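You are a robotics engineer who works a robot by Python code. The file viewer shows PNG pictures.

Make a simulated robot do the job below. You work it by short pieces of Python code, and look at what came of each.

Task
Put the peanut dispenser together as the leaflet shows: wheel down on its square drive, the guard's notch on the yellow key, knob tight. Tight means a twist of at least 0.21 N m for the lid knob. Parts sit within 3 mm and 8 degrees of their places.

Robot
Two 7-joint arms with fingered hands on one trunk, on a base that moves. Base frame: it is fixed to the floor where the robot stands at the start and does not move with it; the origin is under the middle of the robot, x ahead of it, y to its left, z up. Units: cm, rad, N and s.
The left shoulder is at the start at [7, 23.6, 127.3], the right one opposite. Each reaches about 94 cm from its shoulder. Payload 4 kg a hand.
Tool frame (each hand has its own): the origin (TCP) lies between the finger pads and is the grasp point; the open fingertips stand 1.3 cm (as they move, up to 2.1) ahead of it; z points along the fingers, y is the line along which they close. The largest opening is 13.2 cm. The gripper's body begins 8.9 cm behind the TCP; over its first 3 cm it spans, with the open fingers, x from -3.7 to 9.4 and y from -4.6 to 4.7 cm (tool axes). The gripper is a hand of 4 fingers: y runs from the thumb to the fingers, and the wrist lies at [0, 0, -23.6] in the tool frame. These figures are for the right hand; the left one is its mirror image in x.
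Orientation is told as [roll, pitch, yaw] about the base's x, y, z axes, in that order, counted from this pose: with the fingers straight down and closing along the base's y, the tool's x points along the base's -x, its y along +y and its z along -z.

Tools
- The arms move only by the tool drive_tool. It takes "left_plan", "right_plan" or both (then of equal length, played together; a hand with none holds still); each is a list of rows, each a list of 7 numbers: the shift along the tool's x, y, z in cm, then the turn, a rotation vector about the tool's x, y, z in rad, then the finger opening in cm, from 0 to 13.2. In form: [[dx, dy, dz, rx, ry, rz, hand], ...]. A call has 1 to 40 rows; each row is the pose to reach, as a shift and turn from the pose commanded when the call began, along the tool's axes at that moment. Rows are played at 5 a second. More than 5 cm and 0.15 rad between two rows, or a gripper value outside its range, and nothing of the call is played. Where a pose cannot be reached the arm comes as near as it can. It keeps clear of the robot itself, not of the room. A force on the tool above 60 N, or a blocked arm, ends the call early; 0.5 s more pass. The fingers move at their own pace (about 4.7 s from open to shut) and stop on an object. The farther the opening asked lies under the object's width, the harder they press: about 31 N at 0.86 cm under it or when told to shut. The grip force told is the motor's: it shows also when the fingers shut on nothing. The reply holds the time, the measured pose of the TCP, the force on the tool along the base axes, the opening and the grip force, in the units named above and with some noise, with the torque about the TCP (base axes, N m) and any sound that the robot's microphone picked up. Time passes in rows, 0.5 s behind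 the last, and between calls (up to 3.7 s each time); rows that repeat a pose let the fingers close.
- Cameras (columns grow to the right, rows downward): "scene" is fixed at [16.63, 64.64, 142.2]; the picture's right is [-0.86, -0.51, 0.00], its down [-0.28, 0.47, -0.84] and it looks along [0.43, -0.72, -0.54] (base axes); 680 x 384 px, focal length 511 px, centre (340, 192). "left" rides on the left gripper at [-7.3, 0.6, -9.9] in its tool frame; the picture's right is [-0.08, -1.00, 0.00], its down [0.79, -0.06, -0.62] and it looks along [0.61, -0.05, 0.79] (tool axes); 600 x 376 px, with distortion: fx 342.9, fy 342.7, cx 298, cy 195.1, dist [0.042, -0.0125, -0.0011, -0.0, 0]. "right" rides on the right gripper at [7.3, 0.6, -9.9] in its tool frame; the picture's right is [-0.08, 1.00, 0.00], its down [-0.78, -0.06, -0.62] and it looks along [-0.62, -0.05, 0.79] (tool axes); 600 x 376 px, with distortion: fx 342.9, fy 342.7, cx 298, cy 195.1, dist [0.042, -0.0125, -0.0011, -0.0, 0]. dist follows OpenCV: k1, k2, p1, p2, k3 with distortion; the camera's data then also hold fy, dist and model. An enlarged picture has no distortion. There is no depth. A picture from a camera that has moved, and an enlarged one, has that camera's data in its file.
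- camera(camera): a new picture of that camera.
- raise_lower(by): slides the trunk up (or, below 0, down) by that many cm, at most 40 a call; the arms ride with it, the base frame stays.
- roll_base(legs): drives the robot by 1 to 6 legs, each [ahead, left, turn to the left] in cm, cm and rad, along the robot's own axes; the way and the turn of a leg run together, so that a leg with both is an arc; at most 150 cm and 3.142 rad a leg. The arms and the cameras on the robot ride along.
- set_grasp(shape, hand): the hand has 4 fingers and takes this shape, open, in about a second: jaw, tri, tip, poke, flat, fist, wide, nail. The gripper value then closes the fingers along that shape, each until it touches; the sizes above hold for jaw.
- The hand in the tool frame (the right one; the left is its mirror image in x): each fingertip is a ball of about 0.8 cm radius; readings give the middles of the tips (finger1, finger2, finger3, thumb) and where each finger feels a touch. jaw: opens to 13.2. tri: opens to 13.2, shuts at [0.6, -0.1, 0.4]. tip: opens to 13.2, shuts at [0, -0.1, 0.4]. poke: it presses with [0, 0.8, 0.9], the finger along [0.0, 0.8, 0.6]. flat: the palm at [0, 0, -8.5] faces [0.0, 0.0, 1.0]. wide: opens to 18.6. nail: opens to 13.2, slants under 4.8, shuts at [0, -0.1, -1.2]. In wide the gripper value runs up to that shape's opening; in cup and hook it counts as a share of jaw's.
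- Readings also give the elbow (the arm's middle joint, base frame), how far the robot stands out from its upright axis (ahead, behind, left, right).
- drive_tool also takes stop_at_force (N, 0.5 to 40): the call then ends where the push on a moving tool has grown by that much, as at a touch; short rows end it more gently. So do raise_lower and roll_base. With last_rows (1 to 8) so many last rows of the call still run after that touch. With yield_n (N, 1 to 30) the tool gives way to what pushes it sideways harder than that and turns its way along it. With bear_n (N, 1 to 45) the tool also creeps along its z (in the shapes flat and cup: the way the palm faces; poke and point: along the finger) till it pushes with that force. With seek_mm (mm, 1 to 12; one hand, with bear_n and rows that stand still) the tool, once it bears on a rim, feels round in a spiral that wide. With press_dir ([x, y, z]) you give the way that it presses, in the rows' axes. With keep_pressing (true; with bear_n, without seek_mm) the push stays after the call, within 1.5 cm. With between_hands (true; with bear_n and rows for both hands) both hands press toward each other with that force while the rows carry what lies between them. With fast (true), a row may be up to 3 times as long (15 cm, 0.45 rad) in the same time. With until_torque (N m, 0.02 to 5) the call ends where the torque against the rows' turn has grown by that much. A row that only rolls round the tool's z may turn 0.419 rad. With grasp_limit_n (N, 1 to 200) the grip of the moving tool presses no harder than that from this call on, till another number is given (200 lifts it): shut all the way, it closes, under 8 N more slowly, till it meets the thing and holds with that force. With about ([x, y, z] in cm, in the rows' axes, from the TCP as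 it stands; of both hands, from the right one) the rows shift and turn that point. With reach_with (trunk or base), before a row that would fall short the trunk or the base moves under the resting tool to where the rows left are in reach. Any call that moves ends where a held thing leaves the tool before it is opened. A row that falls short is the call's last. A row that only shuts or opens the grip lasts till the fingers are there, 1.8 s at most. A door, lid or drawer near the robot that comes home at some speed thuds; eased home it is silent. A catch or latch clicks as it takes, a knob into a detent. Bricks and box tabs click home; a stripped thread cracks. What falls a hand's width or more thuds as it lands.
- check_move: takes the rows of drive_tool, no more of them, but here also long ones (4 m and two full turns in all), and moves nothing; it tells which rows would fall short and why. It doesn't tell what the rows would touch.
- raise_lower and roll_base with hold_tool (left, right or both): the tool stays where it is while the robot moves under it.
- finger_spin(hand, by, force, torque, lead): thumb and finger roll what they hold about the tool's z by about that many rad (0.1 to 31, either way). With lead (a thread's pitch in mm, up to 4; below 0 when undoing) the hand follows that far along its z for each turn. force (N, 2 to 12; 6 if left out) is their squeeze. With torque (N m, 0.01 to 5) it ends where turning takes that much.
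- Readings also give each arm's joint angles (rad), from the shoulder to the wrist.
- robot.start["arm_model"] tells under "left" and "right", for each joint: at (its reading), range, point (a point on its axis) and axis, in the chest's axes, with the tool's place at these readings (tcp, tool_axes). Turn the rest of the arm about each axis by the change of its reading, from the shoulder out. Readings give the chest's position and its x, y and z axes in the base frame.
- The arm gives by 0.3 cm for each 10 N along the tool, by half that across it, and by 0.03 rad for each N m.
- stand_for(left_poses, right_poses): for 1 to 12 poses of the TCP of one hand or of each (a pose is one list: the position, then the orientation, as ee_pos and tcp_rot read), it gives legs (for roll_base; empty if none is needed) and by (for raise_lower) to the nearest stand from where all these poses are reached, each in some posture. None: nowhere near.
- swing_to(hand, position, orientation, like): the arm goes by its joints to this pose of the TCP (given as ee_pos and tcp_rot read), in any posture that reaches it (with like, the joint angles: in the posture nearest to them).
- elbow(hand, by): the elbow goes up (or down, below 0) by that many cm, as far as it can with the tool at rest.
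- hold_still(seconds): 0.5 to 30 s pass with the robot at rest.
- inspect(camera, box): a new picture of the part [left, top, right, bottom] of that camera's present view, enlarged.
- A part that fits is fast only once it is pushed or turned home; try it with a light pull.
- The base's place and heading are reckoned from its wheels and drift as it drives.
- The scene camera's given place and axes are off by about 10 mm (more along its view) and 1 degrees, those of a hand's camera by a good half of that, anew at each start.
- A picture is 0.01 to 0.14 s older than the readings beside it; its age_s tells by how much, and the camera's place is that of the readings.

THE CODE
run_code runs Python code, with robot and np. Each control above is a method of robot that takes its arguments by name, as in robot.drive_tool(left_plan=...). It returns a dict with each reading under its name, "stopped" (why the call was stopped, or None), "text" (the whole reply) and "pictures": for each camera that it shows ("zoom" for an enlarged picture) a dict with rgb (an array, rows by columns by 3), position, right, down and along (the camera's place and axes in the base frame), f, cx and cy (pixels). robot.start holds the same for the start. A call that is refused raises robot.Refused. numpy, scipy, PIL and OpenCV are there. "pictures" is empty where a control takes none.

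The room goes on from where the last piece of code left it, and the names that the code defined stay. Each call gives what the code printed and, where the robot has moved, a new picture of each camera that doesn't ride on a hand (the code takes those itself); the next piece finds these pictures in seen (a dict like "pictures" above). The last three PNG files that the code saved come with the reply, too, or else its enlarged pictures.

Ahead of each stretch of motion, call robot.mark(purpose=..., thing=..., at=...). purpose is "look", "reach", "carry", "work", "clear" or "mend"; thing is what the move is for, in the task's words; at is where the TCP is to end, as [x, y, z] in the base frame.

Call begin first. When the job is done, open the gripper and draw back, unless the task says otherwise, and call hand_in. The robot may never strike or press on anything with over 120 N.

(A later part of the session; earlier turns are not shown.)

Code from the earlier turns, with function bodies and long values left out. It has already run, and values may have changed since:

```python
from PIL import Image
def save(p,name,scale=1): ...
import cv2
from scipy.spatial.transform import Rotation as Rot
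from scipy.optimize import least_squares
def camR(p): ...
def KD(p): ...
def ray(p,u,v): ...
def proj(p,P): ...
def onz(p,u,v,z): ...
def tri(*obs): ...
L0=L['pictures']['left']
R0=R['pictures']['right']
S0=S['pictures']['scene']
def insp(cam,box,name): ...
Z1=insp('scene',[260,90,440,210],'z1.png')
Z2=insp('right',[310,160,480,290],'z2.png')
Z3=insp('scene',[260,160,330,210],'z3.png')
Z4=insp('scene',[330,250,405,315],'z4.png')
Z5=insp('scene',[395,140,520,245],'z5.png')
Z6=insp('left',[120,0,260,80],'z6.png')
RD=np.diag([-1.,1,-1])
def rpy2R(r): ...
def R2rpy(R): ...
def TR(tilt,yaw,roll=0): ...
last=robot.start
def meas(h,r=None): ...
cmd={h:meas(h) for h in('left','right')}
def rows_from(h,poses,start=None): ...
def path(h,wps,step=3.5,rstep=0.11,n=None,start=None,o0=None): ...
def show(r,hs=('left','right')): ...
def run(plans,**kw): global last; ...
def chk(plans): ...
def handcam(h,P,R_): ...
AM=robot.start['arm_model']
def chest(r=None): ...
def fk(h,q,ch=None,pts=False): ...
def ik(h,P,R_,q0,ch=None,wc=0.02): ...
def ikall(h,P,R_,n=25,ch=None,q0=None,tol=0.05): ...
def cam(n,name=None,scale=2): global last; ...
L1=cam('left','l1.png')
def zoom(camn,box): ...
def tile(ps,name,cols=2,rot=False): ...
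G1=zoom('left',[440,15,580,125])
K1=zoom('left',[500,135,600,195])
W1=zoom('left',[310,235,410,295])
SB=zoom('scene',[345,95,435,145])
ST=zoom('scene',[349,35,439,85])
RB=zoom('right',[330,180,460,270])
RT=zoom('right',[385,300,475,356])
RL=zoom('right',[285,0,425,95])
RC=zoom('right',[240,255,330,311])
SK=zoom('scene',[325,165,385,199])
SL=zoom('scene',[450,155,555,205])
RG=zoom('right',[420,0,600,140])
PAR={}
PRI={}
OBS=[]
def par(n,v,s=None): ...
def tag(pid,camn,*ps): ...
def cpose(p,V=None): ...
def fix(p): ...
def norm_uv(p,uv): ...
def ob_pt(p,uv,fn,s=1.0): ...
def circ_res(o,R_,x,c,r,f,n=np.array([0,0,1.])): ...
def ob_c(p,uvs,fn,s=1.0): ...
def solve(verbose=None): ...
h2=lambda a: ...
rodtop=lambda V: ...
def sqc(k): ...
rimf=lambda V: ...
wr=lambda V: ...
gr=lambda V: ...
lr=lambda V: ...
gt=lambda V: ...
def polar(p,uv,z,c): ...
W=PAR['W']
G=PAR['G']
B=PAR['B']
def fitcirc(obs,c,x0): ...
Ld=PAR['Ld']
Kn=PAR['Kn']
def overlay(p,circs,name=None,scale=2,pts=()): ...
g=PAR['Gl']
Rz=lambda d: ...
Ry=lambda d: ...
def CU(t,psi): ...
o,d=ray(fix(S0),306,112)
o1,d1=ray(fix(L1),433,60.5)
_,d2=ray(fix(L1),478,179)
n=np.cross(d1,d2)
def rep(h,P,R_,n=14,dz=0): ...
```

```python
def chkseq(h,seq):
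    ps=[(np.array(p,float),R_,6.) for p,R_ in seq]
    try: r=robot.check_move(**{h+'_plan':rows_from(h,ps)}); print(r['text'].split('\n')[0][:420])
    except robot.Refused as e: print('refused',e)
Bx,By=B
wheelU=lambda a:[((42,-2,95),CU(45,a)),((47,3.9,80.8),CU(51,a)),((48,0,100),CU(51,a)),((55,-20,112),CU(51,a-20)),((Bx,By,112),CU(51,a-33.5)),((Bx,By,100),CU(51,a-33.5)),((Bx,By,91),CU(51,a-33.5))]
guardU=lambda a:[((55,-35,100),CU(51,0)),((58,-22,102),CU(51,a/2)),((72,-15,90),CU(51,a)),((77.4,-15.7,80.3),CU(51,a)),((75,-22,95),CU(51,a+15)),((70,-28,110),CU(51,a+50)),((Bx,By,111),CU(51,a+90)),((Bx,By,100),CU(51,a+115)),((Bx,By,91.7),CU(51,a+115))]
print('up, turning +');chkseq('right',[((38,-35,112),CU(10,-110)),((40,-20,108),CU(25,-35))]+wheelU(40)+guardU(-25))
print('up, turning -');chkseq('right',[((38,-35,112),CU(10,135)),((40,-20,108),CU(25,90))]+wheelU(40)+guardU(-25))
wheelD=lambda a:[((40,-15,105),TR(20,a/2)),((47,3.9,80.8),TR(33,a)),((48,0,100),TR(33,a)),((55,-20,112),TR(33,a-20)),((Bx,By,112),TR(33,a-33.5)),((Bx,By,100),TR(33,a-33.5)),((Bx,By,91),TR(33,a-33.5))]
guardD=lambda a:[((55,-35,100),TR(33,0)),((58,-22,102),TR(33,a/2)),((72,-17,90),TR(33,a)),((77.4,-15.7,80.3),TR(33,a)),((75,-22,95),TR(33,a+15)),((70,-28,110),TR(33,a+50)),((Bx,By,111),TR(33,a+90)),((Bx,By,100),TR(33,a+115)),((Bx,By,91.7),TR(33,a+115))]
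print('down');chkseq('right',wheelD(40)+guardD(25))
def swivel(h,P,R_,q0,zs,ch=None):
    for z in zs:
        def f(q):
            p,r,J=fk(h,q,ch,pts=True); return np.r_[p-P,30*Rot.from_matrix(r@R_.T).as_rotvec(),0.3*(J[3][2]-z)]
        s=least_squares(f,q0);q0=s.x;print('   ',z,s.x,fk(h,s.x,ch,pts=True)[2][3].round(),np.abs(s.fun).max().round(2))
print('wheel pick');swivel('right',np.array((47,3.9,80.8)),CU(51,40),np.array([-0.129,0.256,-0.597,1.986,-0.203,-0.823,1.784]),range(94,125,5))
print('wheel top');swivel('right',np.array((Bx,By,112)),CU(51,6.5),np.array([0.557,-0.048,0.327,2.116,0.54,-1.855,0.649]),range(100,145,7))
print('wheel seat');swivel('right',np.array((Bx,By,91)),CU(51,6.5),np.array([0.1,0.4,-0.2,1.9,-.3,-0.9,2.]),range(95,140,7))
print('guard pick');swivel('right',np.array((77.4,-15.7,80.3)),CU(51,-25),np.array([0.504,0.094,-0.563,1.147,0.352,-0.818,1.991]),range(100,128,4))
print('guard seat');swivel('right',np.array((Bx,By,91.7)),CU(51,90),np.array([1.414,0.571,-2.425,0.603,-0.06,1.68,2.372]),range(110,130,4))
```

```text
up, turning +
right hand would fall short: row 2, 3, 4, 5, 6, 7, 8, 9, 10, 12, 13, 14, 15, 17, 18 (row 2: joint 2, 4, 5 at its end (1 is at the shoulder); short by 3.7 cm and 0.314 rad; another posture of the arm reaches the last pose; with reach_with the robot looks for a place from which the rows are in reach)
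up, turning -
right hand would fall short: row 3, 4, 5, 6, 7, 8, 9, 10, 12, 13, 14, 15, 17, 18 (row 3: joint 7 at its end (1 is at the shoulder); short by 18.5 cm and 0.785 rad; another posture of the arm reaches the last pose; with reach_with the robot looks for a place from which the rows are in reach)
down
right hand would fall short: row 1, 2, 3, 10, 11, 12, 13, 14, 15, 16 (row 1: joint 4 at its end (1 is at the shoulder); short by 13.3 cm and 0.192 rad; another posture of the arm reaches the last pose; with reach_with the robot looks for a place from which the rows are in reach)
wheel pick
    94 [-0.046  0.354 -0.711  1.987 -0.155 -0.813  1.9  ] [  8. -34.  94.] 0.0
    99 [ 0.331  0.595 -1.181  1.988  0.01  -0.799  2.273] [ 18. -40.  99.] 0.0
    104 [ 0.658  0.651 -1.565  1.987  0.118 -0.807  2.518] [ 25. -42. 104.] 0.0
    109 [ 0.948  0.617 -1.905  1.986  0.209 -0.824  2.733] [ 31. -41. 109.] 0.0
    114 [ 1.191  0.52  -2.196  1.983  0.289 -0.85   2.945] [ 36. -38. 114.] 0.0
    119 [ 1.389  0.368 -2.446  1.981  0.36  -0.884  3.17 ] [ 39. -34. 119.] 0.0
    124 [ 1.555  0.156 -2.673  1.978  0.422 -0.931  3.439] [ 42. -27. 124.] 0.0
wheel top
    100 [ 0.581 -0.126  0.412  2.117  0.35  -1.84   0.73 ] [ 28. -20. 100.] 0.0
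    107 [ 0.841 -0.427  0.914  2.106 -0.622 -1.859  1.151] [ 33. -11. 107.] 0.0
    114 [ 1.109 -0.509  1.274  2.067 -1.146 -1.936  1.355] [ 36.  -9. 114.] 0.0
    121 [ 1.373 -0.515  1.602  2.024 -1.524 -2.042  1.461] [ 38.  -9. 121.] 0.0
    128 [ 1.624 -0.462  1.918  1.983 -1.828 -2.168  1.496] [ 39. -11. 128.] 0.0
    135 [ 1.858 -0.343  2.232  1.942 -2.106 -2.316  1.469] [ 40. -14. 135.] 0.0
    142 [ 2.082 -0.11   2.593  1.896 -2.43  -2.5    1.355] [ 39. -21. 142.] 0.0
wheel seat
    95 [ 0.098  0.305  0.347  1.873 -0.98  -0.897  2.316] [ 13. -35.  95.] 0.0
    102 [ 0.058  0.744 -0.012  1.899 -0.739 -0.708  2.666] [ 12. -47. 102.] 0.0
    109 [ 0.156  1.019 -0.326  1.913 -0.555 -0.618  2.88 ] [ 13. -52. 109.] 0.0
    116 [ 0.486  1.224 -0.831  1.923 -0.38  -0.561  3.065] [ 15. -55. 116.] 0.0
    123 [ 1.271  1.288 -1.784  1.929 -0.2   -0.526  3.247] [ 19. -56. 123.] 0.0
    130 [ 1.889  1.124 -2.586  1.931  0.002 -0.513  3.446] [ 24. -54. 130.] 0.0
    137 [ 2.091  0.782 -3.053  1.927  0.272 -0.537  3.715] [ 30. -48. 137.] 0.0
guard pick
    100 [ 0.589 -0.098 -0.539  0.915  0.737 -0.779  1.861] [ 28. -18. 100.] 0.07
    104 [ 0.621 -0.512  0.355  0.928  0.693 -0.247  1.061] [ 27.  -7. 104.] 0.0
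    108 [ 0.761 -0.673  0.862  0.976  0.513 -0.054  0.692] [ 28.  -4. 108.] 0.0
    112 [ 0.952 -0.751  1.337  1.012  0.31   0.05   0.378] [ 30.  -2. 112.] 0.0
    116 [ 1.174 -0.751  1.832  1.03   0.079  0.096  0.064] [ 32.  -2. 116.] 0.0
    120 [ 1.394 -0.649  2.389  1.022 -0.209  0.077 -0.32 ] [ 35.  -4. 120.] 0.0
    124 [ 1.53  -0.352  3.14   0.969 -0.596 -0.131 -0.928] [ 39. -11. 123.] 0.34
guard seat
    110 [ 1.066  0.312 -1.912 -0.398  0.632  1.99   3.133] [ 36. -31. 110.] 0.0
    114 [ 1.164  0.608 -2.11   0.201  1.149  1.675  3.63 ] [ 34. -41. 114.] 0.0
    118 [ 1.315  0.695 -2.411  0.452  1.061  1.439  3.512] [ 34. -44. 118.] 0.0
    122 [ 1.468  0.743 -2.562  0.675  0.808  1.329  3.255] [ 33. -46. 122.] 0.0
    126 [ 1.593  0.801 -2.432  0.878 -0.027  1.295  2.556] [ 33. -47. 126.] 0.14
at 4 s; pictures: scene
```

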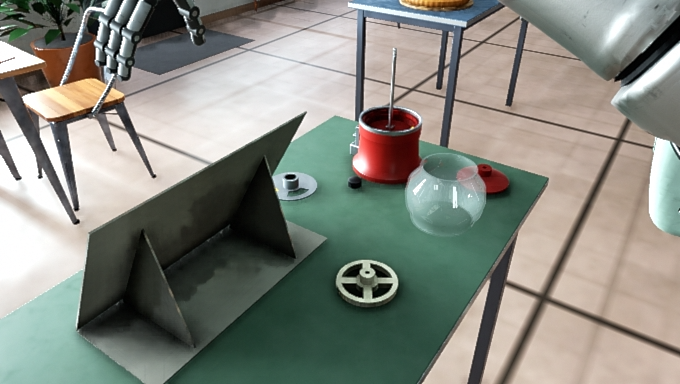

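```python
_M={h:dict(a=np.array(AM[h]['axis'])/np.linalg.norm(AM[h]['axis'],axis=1)[:,None],p=np.array(AM[h]['point']),at=np.array(AM[h]['at']),rg=np.array(AM[h]['range']),tcp=np.array(AM[h]['tcp']),T=np.array(AM[h]['tool_axes']).T) for h in AM}
for h in _M: _M[h]['K']=[np.cross(np.eye(3),a) for a in _M[h]['a']]; _M[h]['K2']=[k@k for k in _M[h]['K']]
I3=np.eye(3)
def fkj(h,q,cp):
    m=_M[h];Rm=I3;t=np.array(cp,float);A=np.empty((7,3));Pp=np.empty((7,3));d=q-m['at'];s=np.sin(d);c=1-np.cos(d)
    for i in range(7):
        Pp[i]=Rm@m['p'][i]+t;A[i]=Rm@m['a'][i];Rm=Rm@(I3+s[i]*m['K'][i]+c[i]*m['K2'][i]);t=Pp[i]-Rm@m['p'][i]
    P=Rm@m['tcp']+t
    return P,Rm@m['T'],np.r_[np.cross(A,P-Pp).T,30*A.T],Pp
def ikf(h,P,R_,q,cp,it=25,ns=0.15):
    rg=_M[h]['rg'];q=q.copy()
    for k in range(it):
        p,r,J,Pp=fkj(h,q,cp);e=np.r_[P-p,30*cv2.Rodrigues(R_@r.T)[0].ravel()]
        Ji=J.T@np.linalg.inv(J@J.T+2*np.eye(6))
        g=np.exp(-(q-rg[:,0])/0.3)-np.exp(-(rg[:,1]-q)/0.3)
        dq=Ji@e
        if k<it-5:
            nv=np.linalg.svd(J)[2][-1];dq=dq+nv*(nv@g)*ns
        dq*=min(1,0.4/np.abs(dq).max());q=np.clip(q+dq,rg[:,0],rg[:,1])
    return q,np.linalg.norm(e),Pp
def marg(h,q): rg=_M[h]['rg'];m=np.minimum(q-rg[:,0],rg[:,1]-q);return m.min(),int(m.argmin())+1
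def dens(seq,n=3):
    out=[(np.array(seq[0][0],float),seq[0][1])]
    for (p0,r0),(p1,r1) in zip(seq[:-1],seq[1:]):
        rv=Rot.from_matrix(r1@r0.T).as_rotvec()
        for t in np.arange(1,n+1)/n: out.append((np.array(p0)*(1-t)+np.array(p1)*t,Rot.from_rotvec(rv*t).as_matrix()@r0))
    return out
def best(h,seq,cp,n=10,allr=False):
    rg=_M[h]['rg'];rng=np.random.default_rng(1);D=dens(seq);res=[];st=[]
    for i in range(n):
        q,e,_=ikf(h,*D[0],np.array(last[h+'_joint angles']) if i==0 else np.array([1,.6,-1.3,1.5,0,0,0.]) if i==1 else rng.uniform(rg[:,0],rg[:,1]),cp,60)
        if e>0.2 or any(np.linalg.norm(q-s)<0.5 for s in st): continue
        st.append(q);q0=q;w=(9,0,0);Q=[];E=[]
        for k,(P,R_) in enumerate(D):
            q,e,Pp=ikf(h,P,R_,q,cp,14);m,j=marg(h,q);m=m if e<0.2 else -e;Q.append(q);E.append(Pp[3])
            if m<w[0]: w=(round(float(m),2),j,k)
        res.append((w,np.array(Q),np.array(E)))
    res.sort(key=lambda x:-x[0][0])
    return res if allr else (res[0] if res else ((-99,0,0),None,None))
Wp=(47.15,3.9,80.6);Gp=(77.6,-15.7,80.1);Glp=(43.4,-22.2,90.6);Lp=(40.6,-40.2,82.3);Kp=(65,-23,80)
up=lambda p,z:(p[0],p[1],z)
tasks={
 'wheelR':('right',[(up(Wp,90),TR(33,50)),(Wp,TR(33,50)),((52,0,98),TR(33,45)),(up(B,112),TR(33,16.5)),(up(B,91),TR(33,16.5))]),
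 'wheelL':('left',[(up(Wp,90),CU(51,-15)),(Wp,CU(51,-15)),((54,-8,98),CU(51,-25)),(up(B,112),CU(51,-48.5)),(up(B,91),CU(51,-48.5))]),
 'guardR25':('right',[(up(Gp,90),TR(33,25)),(Gp,TR(33,25)),((76,-24,100),TR(33,45)),(up(B,112),TR(33,110)),(up(B,100),TR(33,140)),(up(B,91.6),TR(33,140))]),
 'guardR5':('right',[(up(Gp,90),TR(33,5)),(Gp,TR(33,5)),((76,-24,100),TR(33,35)),(up(B,112),TR(33,90)),(up(B,100),TR(33,120)),(up(B,91.6),TR(33,120))]),
 'globeR':('right',[(Glp,TR(0,0)),((50,-24,112),TR(0,0)),(up(B,122),TR(0,0)),(up(B,103),TR(0,0))]),
 'globeL':('left',[(Glp,TR(0,-45)),((50,-24,112),TR(0,-45)),(up(B,122),TR(0,-45)),(up(B,103),TR(0,-45))]),
 'lidR':('right',[(Lp,TR(0,0)),((46,-42,105),TR(0,0)),(up(B,113),TR(0,0)),(up(B,106),TR(0,0))]),
 'knobR':('right',[(Kp,TR(0,90)),((70,-18,105),TR(0,90)),(up(B,111),TR(0,90))])}
import time;t0=time.time()
for cp in((0.3,0,127.3),(0.3,0,115),(10,0,127.3),(10,0,117),(8,-12,127.3),(14,0,127.3)):
    print(cp,{k:best(h,s,np.array(cp),8)[0] for k,(h,s) in tasks.items()},round(time.time()-t0))
```

```text
code17:20: RuntimeWarning: divide by zero encountered in scalar divide
  dq*=min(1,0.4/np.abs(dq).max());q=np.clip(q+dq,rg[:,0],rg[:,1])
(0.3, 0, 127.3) {'wheelR': (0.27, 5, 9), 'wheelL': (0.04, 2, 9), 'guardR25': (-25.22, 3, 12), 'guardR5': (-12.82, 3, 12), 'globeR': (-3.54, 3, 6), 'globeL': (-99, 0, 0), 'lidR': (0.16, 3, 6), 'knobR': (0.11, 5, 6)} 1
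(0.3, 0, 115) {'wheelR': (0.17, 5, 9), 'wheelL': (0.04, 2, 9), 'guardR25': (-23.07, 3, 9), 'guardR5': (-22.49, 3, 12), 'globeR': (-22.02, 2, 6), 'globeL': (-99, 0, 0), 'lidR': (-3.03, 3, 6), 'knobR': (-11.22, 3, 3)} 2
(10, 0, 127.3) {'wheelR': (0.05, 4, 7), 'wheelL': (-8.93, 2, 9), 'guardR25': (-4.79, 3, 12), 'guardR5': (0.06, 5, 9), 'globeR': (0.0, 5, 6), 'globeL': (-99, 0, 0), 'lidR': (0.12, 2, 9), 'knobR': (0.09, 5, 6)} 3
(10, 0, 117) {'wheelR': (0.04, 5, 9), 'wheelL': (-99, 0, 0), 'guardR25': (-7.84, 1, 3), 'guardR5': (-1.51, 3, 12), 'globeR': (-99, 0, 0), 'globeL': (-99, 0, 0), 'lidR': (0.09, 2, 3), 'knobR': (0.01, 5, 6)} 4
(8, -12, 127.3) {'wheelR': (0.21, 4, 8), 'wheelL': (-99, 0, 0), 'guardR25': (0.1, 3, 12), 'guardR5': (0.25, 5, 9), 'globeR': (0.14, 5, 6), 'globeL': (-15.08, 2, 9), 'lidR': (0.02, 5, 3), 'knobR': (0.22, 5, 6)} 5
(14, 0, 127.3) {'wheelR': (-4.2, 4, 7), 'wheelL': (-8.59, 2, 9), 'guardR25': (0.01, 5, 9), 'guardR5': (0.0, 5, 9), 'globeR': (-99, 0, 0), 'globeL': (-99, 0, 0), 'lidR': (0.1, 4, 2), 'knobR': (0.05, 5, 6)} 5
at 4 s; pictures: none, as the robot has not moved
```

```python
import warnings;warnings.filterwarnings('ignore')
tR={k:v for k,v in tasks.items() if v[0]=='right'}
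t0=time.time()
for z in(135,143):
  for x in(0.3,7,13):
    for y in(0,-8,-15):
        print((x,y,z),{k:best(h,s,np.array((x,y,z)),10)[0] for k,(h,s) in tR.items()})
S1=fix(S0)
print('leg',[onz(S1,u,v,z) for u,v,z in((499,275,60),(499,275,55),(483,380,30),(483,380,25))],time.time()-t0)
print('robot base front',[onz(fix(L0),u,v,z) for u,v in((186,145),(341,162)) for z in(15,30)])
```

```text
(0.3, 0, 135) {'wheelR': (0.34, 5, 9), 'guardR25': (-19.68, 3, 12), 'guardR5': (-8.61, 3, 12), 'globeR': (0.08, 5, 6), 'lidR': (0.19, 2, 4), 'knobR': (0.18, 5, 6)}
(0.3, -8, 135) {'wheelR': (0.32, 5, 9), 'guardR25': (-14.42, 3, 12), 'guardR5': (0.01, 3, 15), 'globeR': (0.15, 5, 6), 'lidR': (0.06, 5, 3), 'knobR': (0.2, 3, 3)}
(0.3, -15, 135) {'wheelR': (0.26, 5, 7), 'guardR25': (-9.89, 3, 15), 'guardR5': (0.14, 4, 3), 'globeR': (0.21, 5, 6), 'lidR': (0.15, 5, 3), 'knobR': (-2.0, 3, 3)}
(7, 0, 135) {'wheelR': (0.23, 4, 7), 'guardR25': (-10.42, 3, 12), 'guardR5': (0.15, 5, 9), 'globeR': (0.07, 5, 6), 'lidR': (0.14, 2, 5), 'knobR': (0.16, 5, 6)}
(7, -8, 135) {'wheelR': (0.26, 4, 8), 'guardR25': (0.04, 3, 12), 'guardR5': (0.22, 5, 9), 'globeR': (0.15, 5, 6), 'lidR': (0.0, 2, 5), 'knobR': (0.22, 5, 6)}
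(7, -15, 135) {'wheelR': (0.19, 5, 6), 'guardR25': (0.18, 3, 15), 'guardR5': (0.34, 5, 9), 'globeR': (0.22, 5, 6), 'lidR': (0.11, 5, 3), 'knobR': (0.23, 5, 3)}
(13, 0, 135) {'wheelR': (0.04, 4, 7), 'guardR25': (0.05, 5, 9), 'guardR5': (0.08, 5, 9), 'globeR': (0.03, 5, 6), 'lidR': (0.1, 2, 6), 'knobR': (0.12, 5, 6)}
(13, -8, 135) {'wheelR': (0.05, 4, 8), 'guardR25': (0.15, 5, 9), 'guardR5': (0.2, 5, 9), 'globeR': (0.09, 4, 2), 'lidR': (-0.58, 2, 7), 'knobR': (0.21, 5, 6)}
(13, -15, 135) {'wheelR': (0.1, 4, 8), 'guardR25': (0.24, 5, 9), 'guardR5': (0.32, 5, 9), 'globeR': (0.17, 4, 2), 'lidR': (0.0, 4, 3), 'knobR': (0.27, 5, 3)}
(0.3, 0, 143) {'wheelR': (0.45, 5, 9), 'guardR25': (-7.79, 3, 3), 'guardR5': (-43.18, 3, 15), 'globeR': (0.15, 5, 6), 'lidR': (0.19, 2, 4), 'knobR': (-99, 0, 0)}
(0.3, -8, 143) {'wheelR': (0.36, 5, 9), 'guardR25': (-12.74, 3, 12), 'guardR5': (-3.54, 5, 8), 'globeR': (0.2, 5, 6), 'lidR': (0.11, 5, 3), 'knobR': (-99, 0, 0)}
(0.3, -15, 143) {'wheelR': (0.24, 5, 8), 'guardR25': (-10.81, 3, 15), 'guardR5': (-4.67, 2, 3), 'globeR': (0.25, 5, 6), 'lidR': (0.17, 5, 3), 'knobR': (-99, 0, 0)}
(7, 0, 143) {'wheelR': (0.35, 4, 7), 'guardR25': (-10.7, 3, 15), 'guardR5': (0.09, 3, 15), 'globeR': (0.13, 5, 6), 'lidR': (0.14, 2, 7), 'knobR': (0.21, 5, 3)}
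(7, -8, 143) {'wheelR': (0.3, 5, 7), 'guardR25': (-3.13, 3, 15), 'guardR5': (0.3, 5, 9), 'globeR': (0.2, 5, 6), 'lidR': (0.06, 5, 3), 'knobR': (0.21, 5, 3)}
(7, -15, 143) {'wheelR': (0.11, 5, 7), 'guardR25': (0.06, 3, 15), 'guardR5': (0.28, 2, 3), 'globeR': (0.26, 5, 6), 'lidR': (0.12, 5, 3), 'knobR': (0.2, 5, 3)}
(13, 0, 143) {'wheelR': (0.17, 4, 8), 'guardR25': (0.13, 3, 15), 'guardR5': (0.2, 5, 9), 'globeR': (0.09, 5, 6), 'lidR': (0.1, 2, 6), 'knobR': (0.19, 5, 6)}
(13, -8, 143) {'wheelR': (0.13, 5, 7), 'guardR25': (0.22, 5, 9), 'guardR5': (0.36, 5, 9), 'globeR': (0.16, 4, 3), 'lidR': (0.02, 5, 4), 'knobR': (0.23, 5, 3)}
(13, -15, 143) {'wheelR': (-1.42, 2, 11), 'guardR25': (0.28, 5, 9), 'guardR5': (0.33, 5, 9), 'globeR': (0.24, 4, 3), 'lidR': (0.08, 5, 3), 'knobR': (0.23, 5, 3)}
leg [array([ 30.99 , -32.508,  60.   ]), array([ 31.841, -38.397,  55.   ]), array([ 28.092, -26.683,  30.   ]), array([ 28.585, -30.729,  25.   ])] 13.943424940109253
robot base front [array([-7.489, 27.445, 15.   ]), array([ 1.516, 22.546, 30.   ]), array([-10.564, -27.299,  15.   ]), array([ -1.119, -24.363,  30.   ])]
at 4 s; pictures: none, as the robot has not moved
```

```python
def wheelseq(a,d=-33.5): return [(up(Wp,90),TR(33,a)),(Wp,TR(33,a)),((53,0,98),TR(33,a+d/5)),((60,-18,110),TR(33,a+d*.6)),(up(B,111),TR(33,a+d)),(up(B,91),TR(33,a+d))]
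for cp in((7,-14,137),(8.3,-14,136),(9,-14,138),(8,-12,138)):
    print(cp,{k:best(h,s,np.array(cp),10)[0] for k,(h,s) in tR.items()})
    print('   ',{a:best('right',wheelseq(a),np.array(cp),10)[0] for a in(35,45,55,65)})
cp=np.array((8.3,-14,137))
for k,s in (('wheel',wheelseq(50)),)+tuple((k,v[1]) for k,v in tR.items() if k!='wheelR'):
    print(k)
    for w,Q,E in best('right',s,cp,14,True)[:3]: print('  ',w,Q[0].round(2),Q[3].round(2),Q[-1].round(2),E[3].round(),E[-1].round())
```

```text
(7, -14, 137) {'wheelR': (0.18, 5, 7), 'guardR25': (0.15, 3, 15), 'guardR5': (0.27, 5, 9), 'globeR': (0.22, 5, 6), 'lidR': (0.1, 5, 3), 'knobR': (0.22, 5, 3)}
    {35: (0.09, 6, 12), 45: (0.07, 6, 12), 55: (0.25, 5, 7), 65: (0.37, 5, 7)}
(8.3, -14, 136) {'wheelR': (0.15, 5, 6), 'guardR25': (0.22, 3, 12), 'guardR5': (0.26, 5, 9), 'globeR': (0.22, 5, 6), 'lidR': (0.08, 5, 3), 'knobR': (0.23, 5, 3)}
    {35: (0.05, 6, 12), 45: (0.03, 6, 12), 55: (0.24, 5, 6), 65: (0.32, 4, 11)}
(9, -14, 138) {'wheelR': (0.11, 5, 6), 'guardR25': (0.25, 3, 15), 'guardR5': (0.35, 5, 9), 'globeR': (0.23, 5, 6), 'lidR': (0.08, 5, 3), 'knobR': (0.23, 5, 3)}
    {35: (0.11, 6, 12), 45: (0.07, 2, 15), 55: (0.21, 5, 7), 65: (0.31, 4, 11)}
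(8, -12, 138) {'wheelR': (0.18, 5, 7), 'guardR25': (0.17, 3, 15), 'guardR5': (0.26, 5, 9), 'globeR': (0.21, 5, 6), 'lidR': (0.05, 5, 3), 'knobR': (0.23, 5, 3)}
    {35: (0.11, 6, 12), 45: (0.03, 2, 15), 55: (0.26, 5, 7), 65: (0.34, 4, 10)}
wheel
   (0.13, 5, 6) [ 0.82  0.15 -1.51  1.78 -0.87 -1.01  0.13] [ 0.75  0.16 -1.69  1.58 -0.41 -0.89 -0.2 ] [ 1.26  0.98 -1.86  1.96 -0.53 -0.64  0.34] [ 39. -40. 112.] [ 35. -65. 130.]
   (-0.26, 2, 15) [ 0.18  0.07 -0.99  1.82 -0.36 -1.27 -1.03] [ 0.29  0.14 -1.21  1.59 -0.2  -1.01 -0.96] [ 0.   -0.4   0.29  1.97  0.19 -1.39 -2.45] [ 26. -39. 104.] [ 18. -25. 105.]
guardR25
   (0.22, 3, 12) [ 1.11  0.33 -1.48  1.22 -0.73 -0.52  0.11] [ 0.98  0.22 -1.53  0.93 -0.5  -0.42 -0.08] [ 1.52  0.34 -2.34  0.89 -1.04  0.99 -1.83] [ 44. -42. 118.] [ 48. -47. 133.]
guardR5
   (0.27, 5, 9) [ 1.    0.23 -1.28  1.18 -0.8  -0.86  0.3 ] [ 0.91  0.14 -1.4   0.91 -0.49 -0.72  0.11] [ 1.49  0.59 -2.1   1.12 -0.96  0.75 -1.47] [ 43. -39. 116.] [ 45. -54. 133.]
globeR
   (0.22, 5, 6) [ 1.55  0.35 -2.1   2.09 -1.1  -0.27  1.67] [ 2.13  0.46 -2.02  2.16 -1.14  0.32  1.65] [ 1.91  0.58 -2.19  1.7  -1.11  0.23  1.09] [ 43. -50. 153.] [ 44. -54. 146.]
lidR
   (0.09, 5, 3) [ 1.05  1.   -1.81  2.06 -1.06 -0.54  0.94] [ 1.88  1.08 -1.97  2.33 -1.38  0.02  1.22] [ 1.97  0.58 -2.17  1.72 -1.15  0.27  1.09] [ 33. -67. 142.] [ 44. -54. 147.]
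knobR
   (0.23, 5, 3) [ 1.26  0.17 -1.94  1.   -1.06 -0.04 -0.69] [ 1.79  0.07 -2.05  1.14 -1.24  0.39 -0.49] [ 2.08  0.58 -2.18  1.74 -1.19  0.37 -0.47] [ 49. -37. 143.] [ 42. -54. 150.]
   (-20.08, 6, 6) [ 0.45 -0.21 -0.31  1.05  0.92 -1.52  2.59] [ 0.83 -0.07 -0.64  1.28  0.79 -2.01  2.96] [ 0.66  0.2  -0.29  1.87  0.41 -2.01  3.  ] [ 42. -33. 116.] [ 39. -44. 112.]
at 4 s; pictures: none, as the robot has not moved
```

```python
def rodclear(h,q,cp):
    P,_,_,Pp=fkj(h,q,cp);pts=np.concatenate([np.linspace(Pp[i],Pp[i+1],15) for i in range(2,6)])
    return float(np.hypot(np.linalg.norm(pts[:,:2]-B,axis=1),np.maximum(pts[:,2]-107.6,0)).min())
for cp in((8.3,-14,137),(10,-10,138),(11,-10,140),(10,-12,140),(12,-8,141)):
    cp=np.array(cp);print(cp,{k:best(h,s,np.array(cp),10)[0] for k,(h,s) in tR.items() if k!='wheelR'},best('right',wheelseq(60),cp)[0])
    for k,i in(('guardR25',3),('guardR5',3),('knobR',0)):
        w,Q,E=best('right',tR[k][1],cp); print('   ',k,round(rodclear('right',Q[i],cp),1),fkj('right',Q[i],cp)[3][3:6].round().tolist())
```

```text
[  8.3 -14.  137. ] {'guardR25': (0.22, 3, 12), 'guardR5': (0.27, 5, 9), 'globeR': (0.22, 5, 6), 'lidR': (0.09, 5, 3), 'knobR': (0.23, 5, 3)} (0.3, 5, 7)
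    guardR25 7.0 [[44.0, -42.0, 118.0], [64.0, -26.0, 106.0], [66.0, -21.0, 100.0]]
    guardR5 10.2 [[43.0, -39.0, 116.0], [62.0, -22.0, 105.0], [65.0, -17.0, 100.0]]
    knobR 10.9 [[48.0, -40.0, 125.0], [65.0, -23.0, 111.0], [65.0, -23.0, 104.0]]
[ 10 -10 138] {'guardR25': (0.22, 5, 9), 'guardR5': (0.25, 5, 9), 'globeR': (0.18, 5, 6), 'lidR': (0.0, 5, 3), 'knobR': (0.24, 5, 3)} (0.25, 4, 10)
    guardR25 6.9 [[44.0, -42.0, 119.0], [64.0, -26.0, 106.0], [66.0, -21.0, 100.0]]
    guardR5 9.9 [[44.0, -39.0, 117.0], [63.0, -22.0, 105.0], [65.0, -17.0, 100.0]]
    knobR 10.7 [[49.0, -41.0, 126.0], [66.0, -24.0, 111.0], [65.0, -23.0, 104.0]]
[ 11 -10 140] {'guardR25': (0.22, 5, 9), 'guardR5': (0.34, 5, 9), 'globeR': (0.19, 5, 6), 'lidR': (0.01, 5, 3), 'knobR': (0.24, 5, 3)} (0.23, 4, 10)
    guardR25 7.0 [[44.0, -42.0, 119.0], [63.0, -26.0, 106.0], [66.0, -21.0, 100.0]]
    guardR5 10.3 [[46.0, -39.0, 120.0], [63.0, -21.0, 106.0], [65.0, -17.0, 100.0]]
    knobR 10.6 [[49.0, -41.0, 126.0], [66.0, -24.0, 111.0], [65.0, -23.0, 104.0]]
[ 10 -12 140] {'guardR25': (0.25, 5, 9), 'guardR5': (0.36, 5, 9), 'globeR': (0.22, 5, 6), 'lidR': (0.05, 5, 3), 'knobR': (0.23, 5, 3)} (0.27, 4, 10)
    guardR25 7.2 [[44.0, -41.0, 119.0], [63.0, -26.0, 106.0], [66.0, -21.0, 100.0]]
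    guardR5 10.7 [[45.0, -38.0, 120.0], [63.0, -21.0, 106.0], [65.0, -17.0, 100.0]]
    knobR 10.8 [[48.0, -40.0, 126.0], [66.0, -24.0, 111.0], [65.0, -23.0, 104.0]]
[ 12  -8 141] {'guardR25': (0.2, 5, 9), 'guardR5': (0.33, 5, 9), 'globeR': (0.17, 5, 6), 'lidR': (-0.35, 5, 3), 'knobR': (0.24, 5, 3)} (0.21, 4, 10)
    guardR25 7.1 [[45.0, -41.0, 120.0], [63.0, -26.0, 106.0], [66.0, -21.0, 100.0]]
    guardR5 10.4 [[46.0, -39.0, 121.0], [63.0, -21.0, 106.0], [65.0, -17.0, 100.0]]
    knobR 10.6 [[49.0, -40.0, 127.0], [66.0, -24.0, 111.0], [65.0, -23.0, 104.0]]
at 4 s; pictures: none, as the robot has not moved
```

```python
robot.mark(purpose='reach',thing='wheel',at=[47,3.7,81])
r=robot.set_grasp(shape='tip',hand='right');last=r;print(r['text'])
R2=cam('right','r.png')
```

```text
time: 5.1
left_ee_pos: [76.95, 14.93, 118.09]
left_tcp_rot: [0.001, -0.249, -0.067]
left_contact_force: [-1.0, 0.9, 0.2]
left_torque: [0.01, 0.02, -0.02]
left_opening: 13.2
left_finger_force: 0.0
left_shape: jaw
left_fingertips: [[-2.29, 7.39, 0.47], [0.02, 7.46, 0.49], [2.33, 7.44, 0.49], [-0.04, -7.56, 0.38]]
left_joint angles: [2.063, -0.075, -2.553, 0.541, -1.155, 0.981, -2.492]
left_elbow: [38.68, 19.42, 141.05]
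right_ee_pos: [35.98, -47.11, 116.74]
right_tcp_rot: [0.002, 0.004, 0.0]
right_contact_force: [-0.7, 0.0, 0.8]
right_torque: [0.0, -0.05, 0.0]
right_opening: 13.19
right_finger_force: 0.0
right_shape: tip
right_fingertips: [[2.21, 10.03, -1.1], [-0.03, 7.42, 0.46], [-2.32, 10.2, -1.11], [0.03, -7.62, 0.37]]
right_joint angles: [0.175, 2.316, -0.077, 2.082, -1.274, 0.695, 0.522]
right_elbow: [6.13, -49.44, 150.64]
trunk travel left (down, up): [-75.2, 18.8]
robot x, y, heading: [0.12, 0.12, -0.001]
stands out: [83.6, 28.8, 29.7, 57.6]
chest position: [0.38, -0.09, 127.22]
chest axes: [[1.0, 0.0, -0.0033], [0.0, 1.0, 0.0015], [0.0033, -0.0015, 1.0]]
at 5 s; pictures: scene, r.png
```

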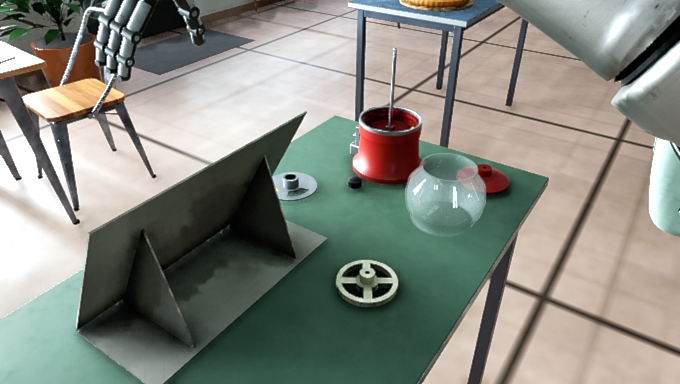

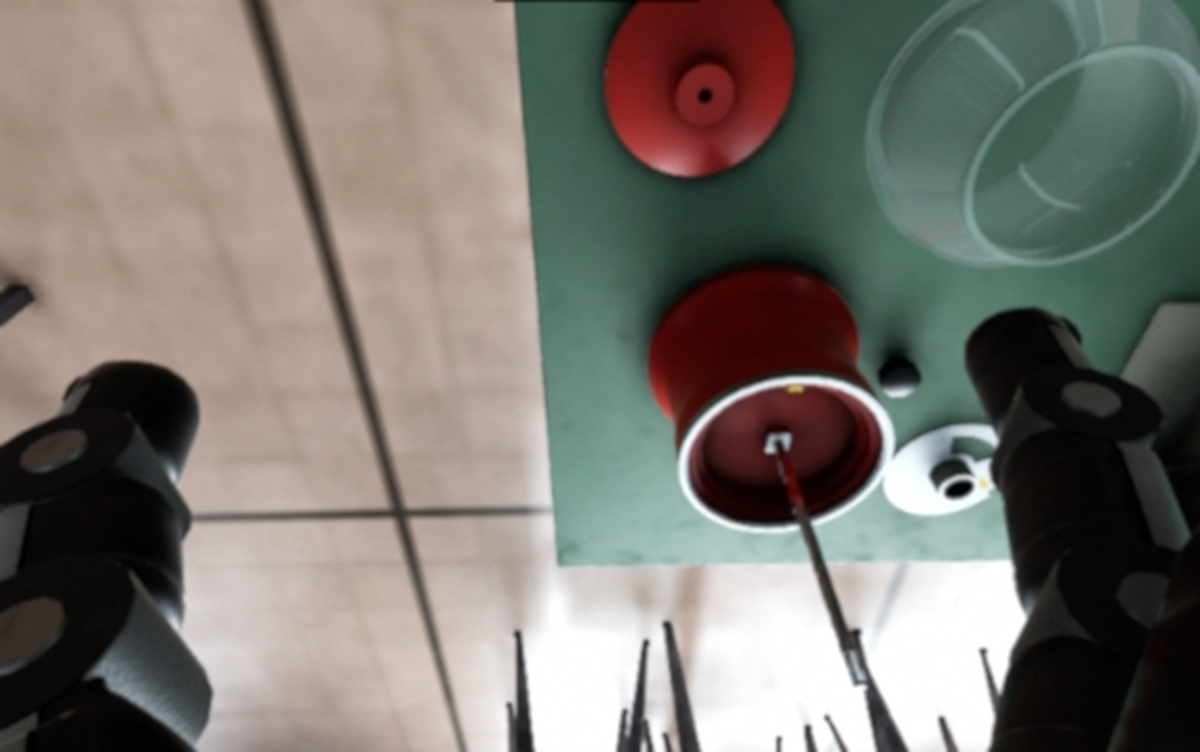

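```python
RGd=zoom('right',[430,200,530,265]); tag('R2','right',R2,RGd)
pl=path('left',[((56,28,119),TR(10,-4),13.2)])
c=chk({'left':pl})
if 'every row' in c['text']:
    robot.mark(purpose='clear',thing='leaflet',at=[56,28,119])
    run({'left':pl})
    robot.mark(purpose='reach',thing='wheel',at=[47,3.7,81])
    r=robot.roll_base(legs=[[7,-13,0]]);last=r;show(r);print(r['robot x, y, heading'])
    r=robot.raise_lower(by=10);last=r;print(r['text'])
    cmd={h:meas(h) for h in cmd}
    R3=cam('right','r.png');L3=cam('left','l.png',1)
save(RGd,'a.png')
```

```text
every row is in reach
left fingertips at the last pose, as now bent (base frame): [[58.7, 35.4, 119.0], [56.5, 35.5, 118.6], [54.2, 35.7, 118.2], [55.4, 20.6, 118.7]]
t 8.1 stopped: None
  left [55.87, 28.17, 118.95] [ 0.1 -9.8 -4.2] F [-0.1, -0.2, -0.3] T [-0.04, 0.01, 0.01] open 13.2 grip 0.0
  | left joints allow a turn about the tool's z of: [0.698, -5.236]
t 10.1 stopped: None
  left [62.93, 15.09, 119.21] [ 0.2 -9.7 -4.1] F [0.0, -0.4, 0.0] T [-0.02, 0.01, -0.02] open 13.2 grip 0.1
  right [43.17, -60.1, 116.66] [0.1 0.2 0.1] F [0.2, 0.2, 0.6] T [-0.01, -0.02, 0.0] open 13.18 grip 0.0
[7.36, -12.95, 0.002]
time: 11.8
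left_ee_pos: [62.84, 15.11, 129.08]
left_tcp_rot: [0.001, -0.169, -0.071]
left_contact_force: [-0.1, 0.0, 0.7]
left_torque: [0.0, -0.01, -0.05]
left_opening: 13.2
left_finger_force: 0.0
left_shape: jaw
left_fingertips: [[-2.29, 7.39, 0.47], [0.02, 7.46, 0.49], [2.33, 7.44, 0.49], [-0.04, -7.56, 0.38]]
left_joint angles: [2.524, 0.686, -2.278, 1.742, -1.307, 0.548, -2.295]
left_elbow: [32.29, 30.94, 159.21]
right_ee_pos: [43.16, -59.96, 126.69]
right_tcp_rot: [0.002, 0.003, 0.006]
right_contact_force: [0.1, -0.4, -0.7]
right_torque: [0.0, -0.01, -0.01]
right_opening: 13.18
right_finger_force: 0.0
right_shape: tip
right_fingertips: [[2.25, 10.23, -1.19], [-0.03, 7.42, 0.46], [-2.33, 10.2, -1.18], [0.03, -7.62, 0.37]]
right_joint angles: [0.169, 2.316, -0.075, 2.079, -1.272, 0.693, 0.522]
right_elbow: [13.36, -62.4, 160.78]
trunk travel left (down, up): [-85.2, 8.8]
robot x, y, heading: [7.35, -12.93, 0.002]
stands out: [63.8, 28.8, 52.0, 57.5]
chest position: [7.44, -13.12, 137.22]
chest axes: [[1.0, 0.0022, -0.0028], [-0.0022, 1.0, 0.0007], [0.0028, -0.0006, 1.0]]
at 12 s; pictures: scene, r.png, l.png, a.png
```

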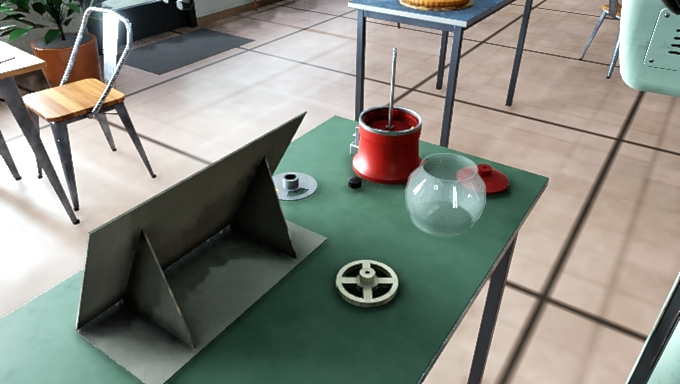

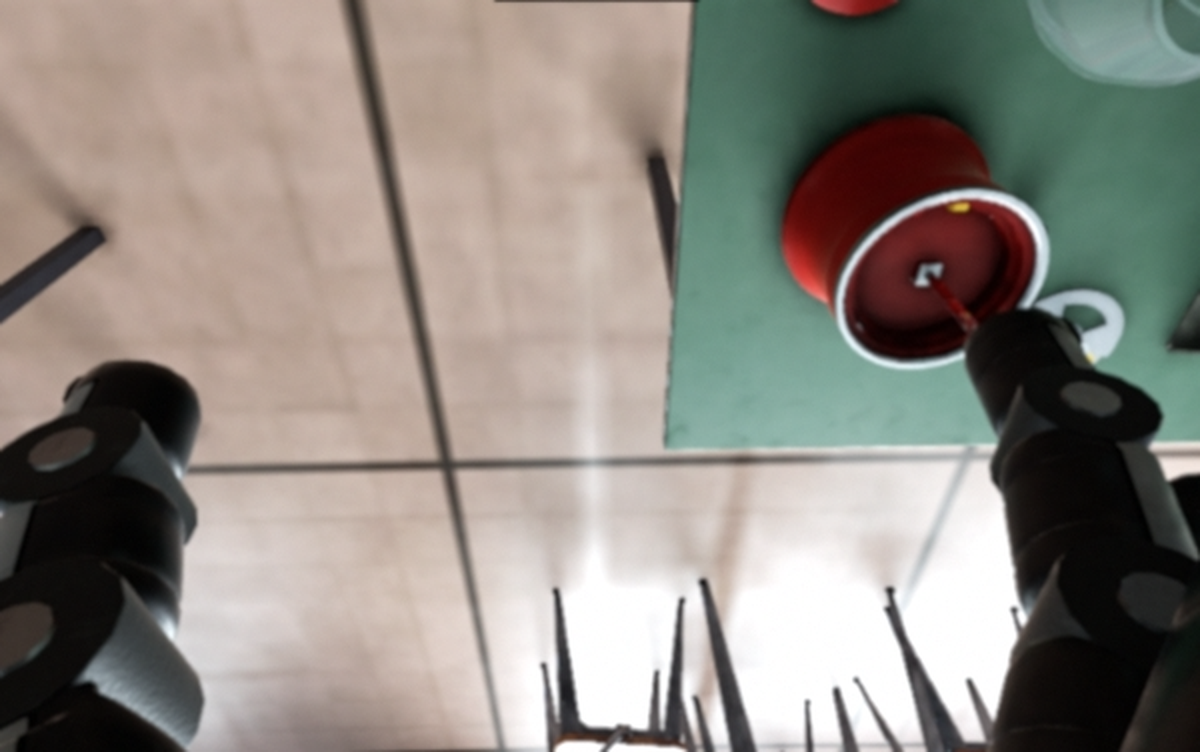

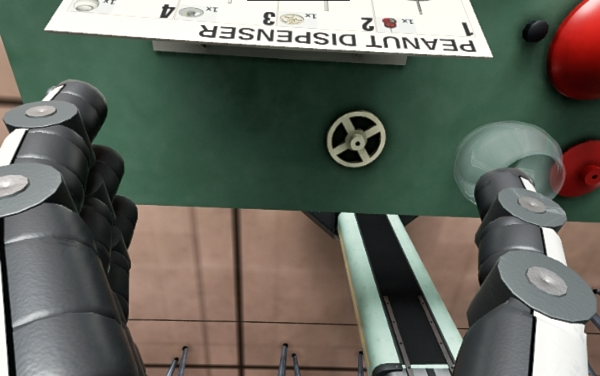

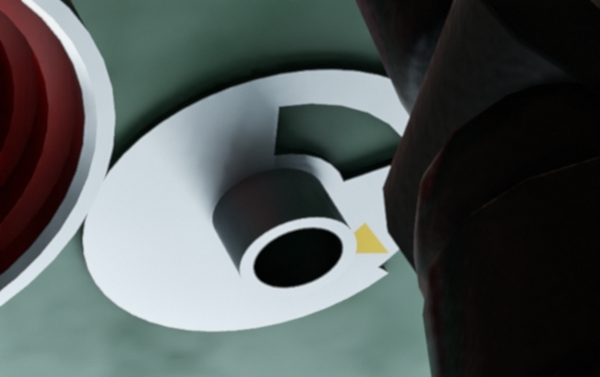

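```python
RB3=zoom('right',[405,85,535,190]); save(RB3,'a.png',2)
RC3=zoom('right',[290,195,380,251]); LW3=zoom('left',[310,105,405,172]); LK3=zoom('left',[490,5,580,61]); LL3=zoom('left',[510,145,600,201])
tile([RC3,LW3,LK3,LL3],'b.png')
tag('R3','right',R3,RB3,RC3);tag('L3','left',L3,LW3,LK3,LL3)
```

```text
at 12 s; pictures: a.png, b.png
```

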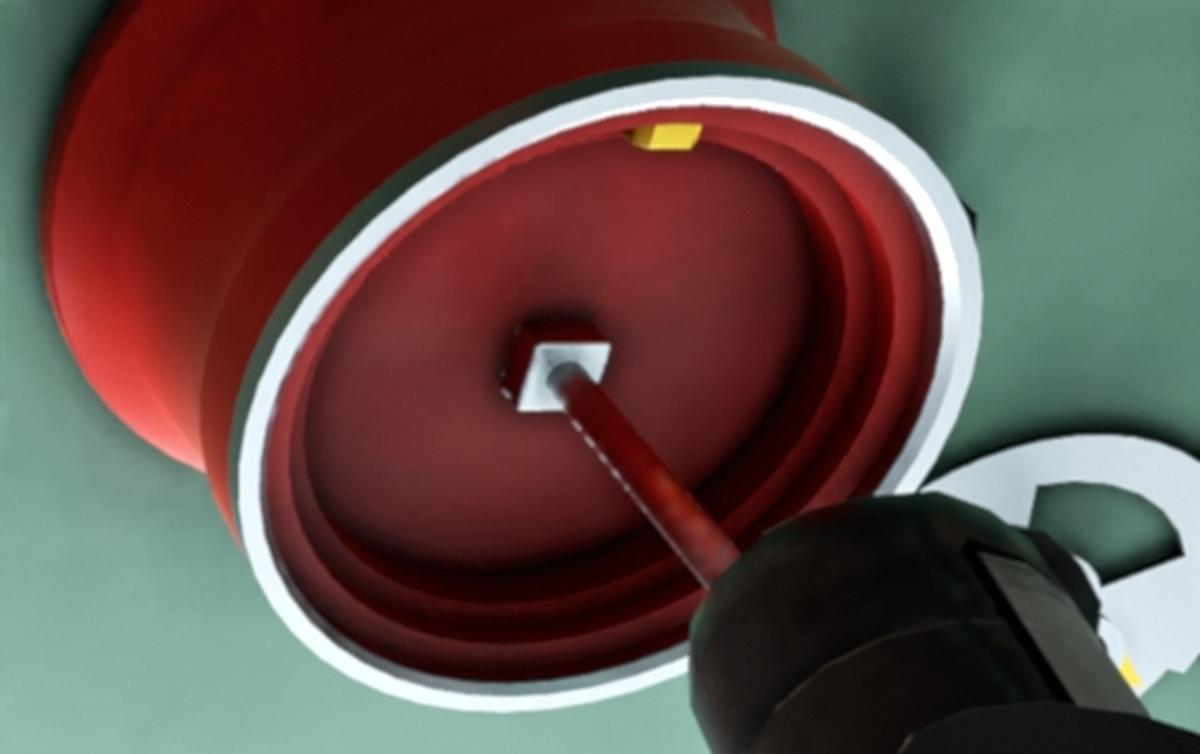

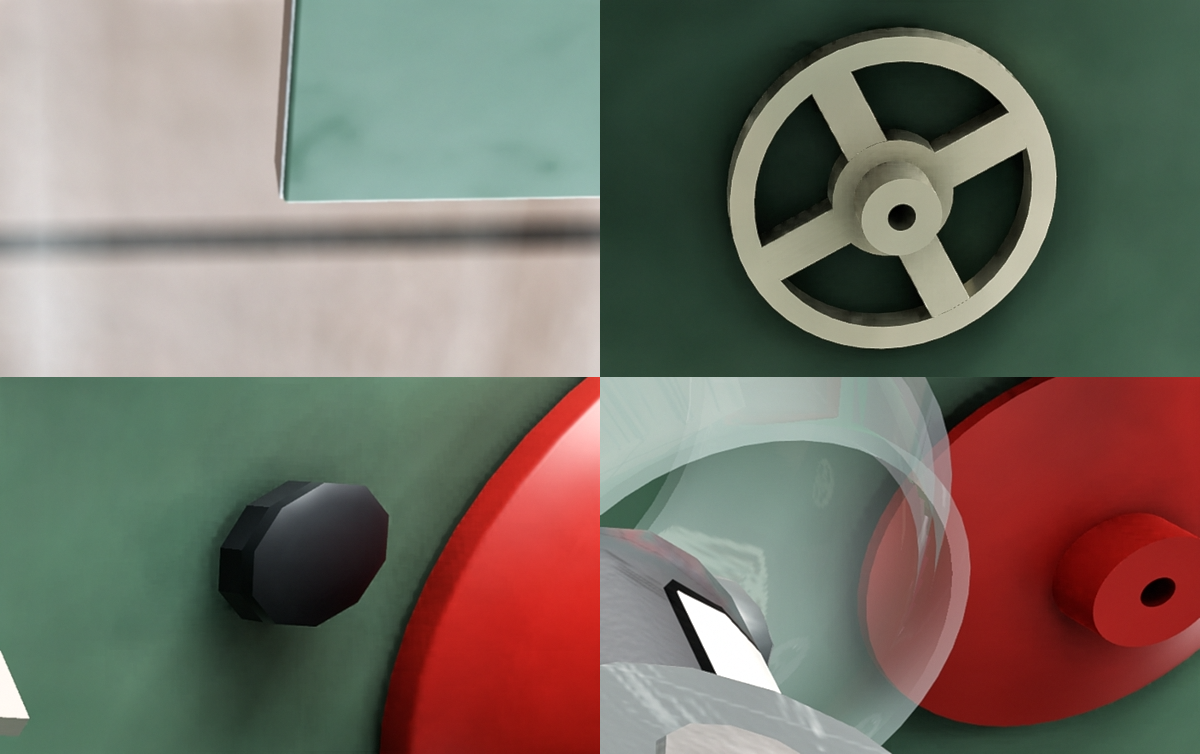

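```python
par('odo',[0,0,0,0],[.3,.3,.005,.08])
OLD={'L0','L1','R0','R1','R2'}
def cpose(p,V=None):
    V=V or PAR
    if '_R' not in p: p['_R']=camR(p)
    m=V['m_'+p['cam']]+(V['p_'+p['pid']] if 'p_'+str(p.get('pid')) in V else 0)
    o,R_=np.array(p['position'])+p['_R'].T@m[:3],cv2.Rodrigues(m[3:])[0]@p['_R']
    if p.get('pid') in OLD:
        d=V['odo'];c,s=np.cos(d[2]),np.sin(d[2]);Q=np.array([[c,-s,0],[s,c,0],[0,0,1]]);o=Q@o+[d[0],d[1],d[3]];R_=R_@Q.T
    return o,R_
ob_pt(RGd,(298,257.5),lambda V:V['G']);ob_c(RGd,[(83,235),(120,303),(220,331),(320,313),(200,99),(330,69)],gr,1.5)
for k,uv in ((1,(611,342)),(2,(536,343)),(3,(516,412))): ob_pt(RB3,h2(uv),sqc(k))
ob_c(RB3,h2([(238,490),(300,308),(480,143),(715,76),(900,128),(982,295),(920,485),(650,683),(500,712),(320,657)]),rimf,1.5)
ob_pt(RC3,(283,201),lambda V:[*V['c2'],V['zt'][0]],3)
ob_pt(LW3,(301.5,217),lambda V:V['W']);ob_c(LW3,[(130,205),(180,86),(305,35),(456,180),(400,300),(280,348),(170,303)],wr,1.5)
ob_pt(LK3,(320.5,177.5),lambda V:V['Kn'],2);ob_pt(LL3,(557.5,214.5),lambda V:V['Ld'])
solve(['m_','odo','z','B','sq','rim','W','G','K','L','p_'])
PIN=np.array([0,-0.1,0.45])
def tcp_for(P,R_,off=PIN): return np.array(P,float)-R_@off
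W=PAR['W'];B=PAR['B'];a=62
Rw=TR(33,a);Pg=tcp_for((W[0],W[1],W[2]-0.7),Rw)
pre=Pg-Rw[:,2]*5+[0,0,2]
pl=path('right',[((46,-35,119),TR(12,25),10),((46,-12,101),TR(27,52),7),(pre,Rw,5.5)],step=4.2)
print(len(pl),pre);chk({'right':pl})
w,Q,E=best('right',[(pre,Rw)]+wheelseq(a)[1:],chest()[0]);print(w,Q[0])
```

```text
rms per obs [0.4, 0.1, 0.5, 1.0, 0.3, 0.7, 0.9, 1.1, 0.7, 1.4, 0.1, 0.2, 0.7, 1.1, 1.4, 0.8, 0.3, 0.2, 0.0, 0.2, 1.0, 0.7, 0.0, 0.3, 0.2, 0.1, 0.1, 0.4, 0.7, 0.2, 1.0, 0.5, 0.1, 0.4, 0.3, 0.4, 0.4, 0.2, 0.1, 0.2, 0.1, 0.6, 1.0, 0.4, 0.2, 0.5, 0.4, 0.1, 0.5, 0.4, 0.1, 0.1]
m_scene [ 0.126 -0.114  1.344  0.005  0.004  0.009] +- [0.377 0.329 0.377 0.002 0.003 0.002]
m_left [-0.081  0.161 -0.56  -0.     0.001 -0.006] +- [0.261 0.276 0.285 0.003 0.002 0.003]
m_right [ 0.076 -0.264  0.834 -0.008 -0.01   0.001] +- [0.269 0.277 0.296 0.002 0.003 0.003]
p_L0 [ 0.     0.024  0.004  0.001 -0.    -0.   ] +- [0.057 0.057 0.057 0.002 0.002 0.002]
p_L1 [-0.001 -0.016 -0.012 -0.001 -0.     0.   ] +- [0.057 0.057 0.055 0.002 0.002 0.002]
p_R0 [-0.  0.  0. -0. -0.  0.] +- [0.06  0.06  0.06  0.002 0.002 0.002]
p_R1 [-0.007 -0.01   0.015 -0.    -0.    -0.   ] +- [0.056 0.056 0.057 0.002 0.001 0.002]
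zt [78.086] +- [0.37]
B [ 62.709 -35.491] +- [0.298 0.276]
zrod [107.508] +- [0.314]
sq [89.216  1.586 -0.041] +- [0.34  0.019 0.014]
rim [91.191  7.294] +- [0.337 0.025]
W [47.18   3.76  81.228] +- [0.293 0.264 0.347]
Wr [79.422  5.413  1.318  0.449] +- [0.351 0.019 0.018 0.011]
G [ 77.646 -15.816  80.731] +- [0.31  0.282 0.356]
Gr [78.407  5.984  1.804  1.384] +- [0.361 0.023 0.021 0.019]
Kn [ 64.998 -23.209  80.155] +- [0.299 0.273 0.359]
Ld [ 40.582 -40.414  82.307] +- [0.306 0.278 0.355]
Lr [79.29   5.91   1.706] +- [0.362 0.026 0.034]
Gl [ 43.425 -22.338  90.69    5.593   6.533] +- [0.293 0.262 0.334 0.027 0.095]
p_R2 [ 0.001  0.005 -0.002 -0.     0.001  0.   ] +- [0.058 0.057 0.059 0.002 0.002 0.002]
p_R3 [ 0.008 -0.003 -0.005 -0.    -0.001 -0.   ] +- [0.058 0.058 0.058 0.002 0.002 0.002]
p_L3 [-0.002 -0.004  0.003 -0.     0.001 -0.001] +- [0.058 0.058 0.057 0.002 0.002 0.002]
odo [ 0.05  -0.165  0.     0.007] +- [0.113 0.137 0.002 0.067]
20 [45.698  1.186 87.099]
right hand would fall short: row 9, 10, 11, 12, 13, 14, 15, 16, 17, 18, 19, 20 (row 9: joint 1, 4, 5 at its end (1 is at the shoulder); short by 3.6 cm and 0.07 rad; another posture of the arm reaches the last pose; with reach_with the robot looks for a place from which the rows are in reach)
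right fingertips at the last pose, as now bent (base frame): [[35.6, 3.7, 86.9], [39.5, 4.9, 86.7], [37.5, 7.1, 89.4], [52.7, -2.2, 86.8]]
(0.32, 5, 7) [ 0.847  0.303 -1.596  1.814 -0.69  -0.8   -0.164]
at 12 s; pictures: scene
```

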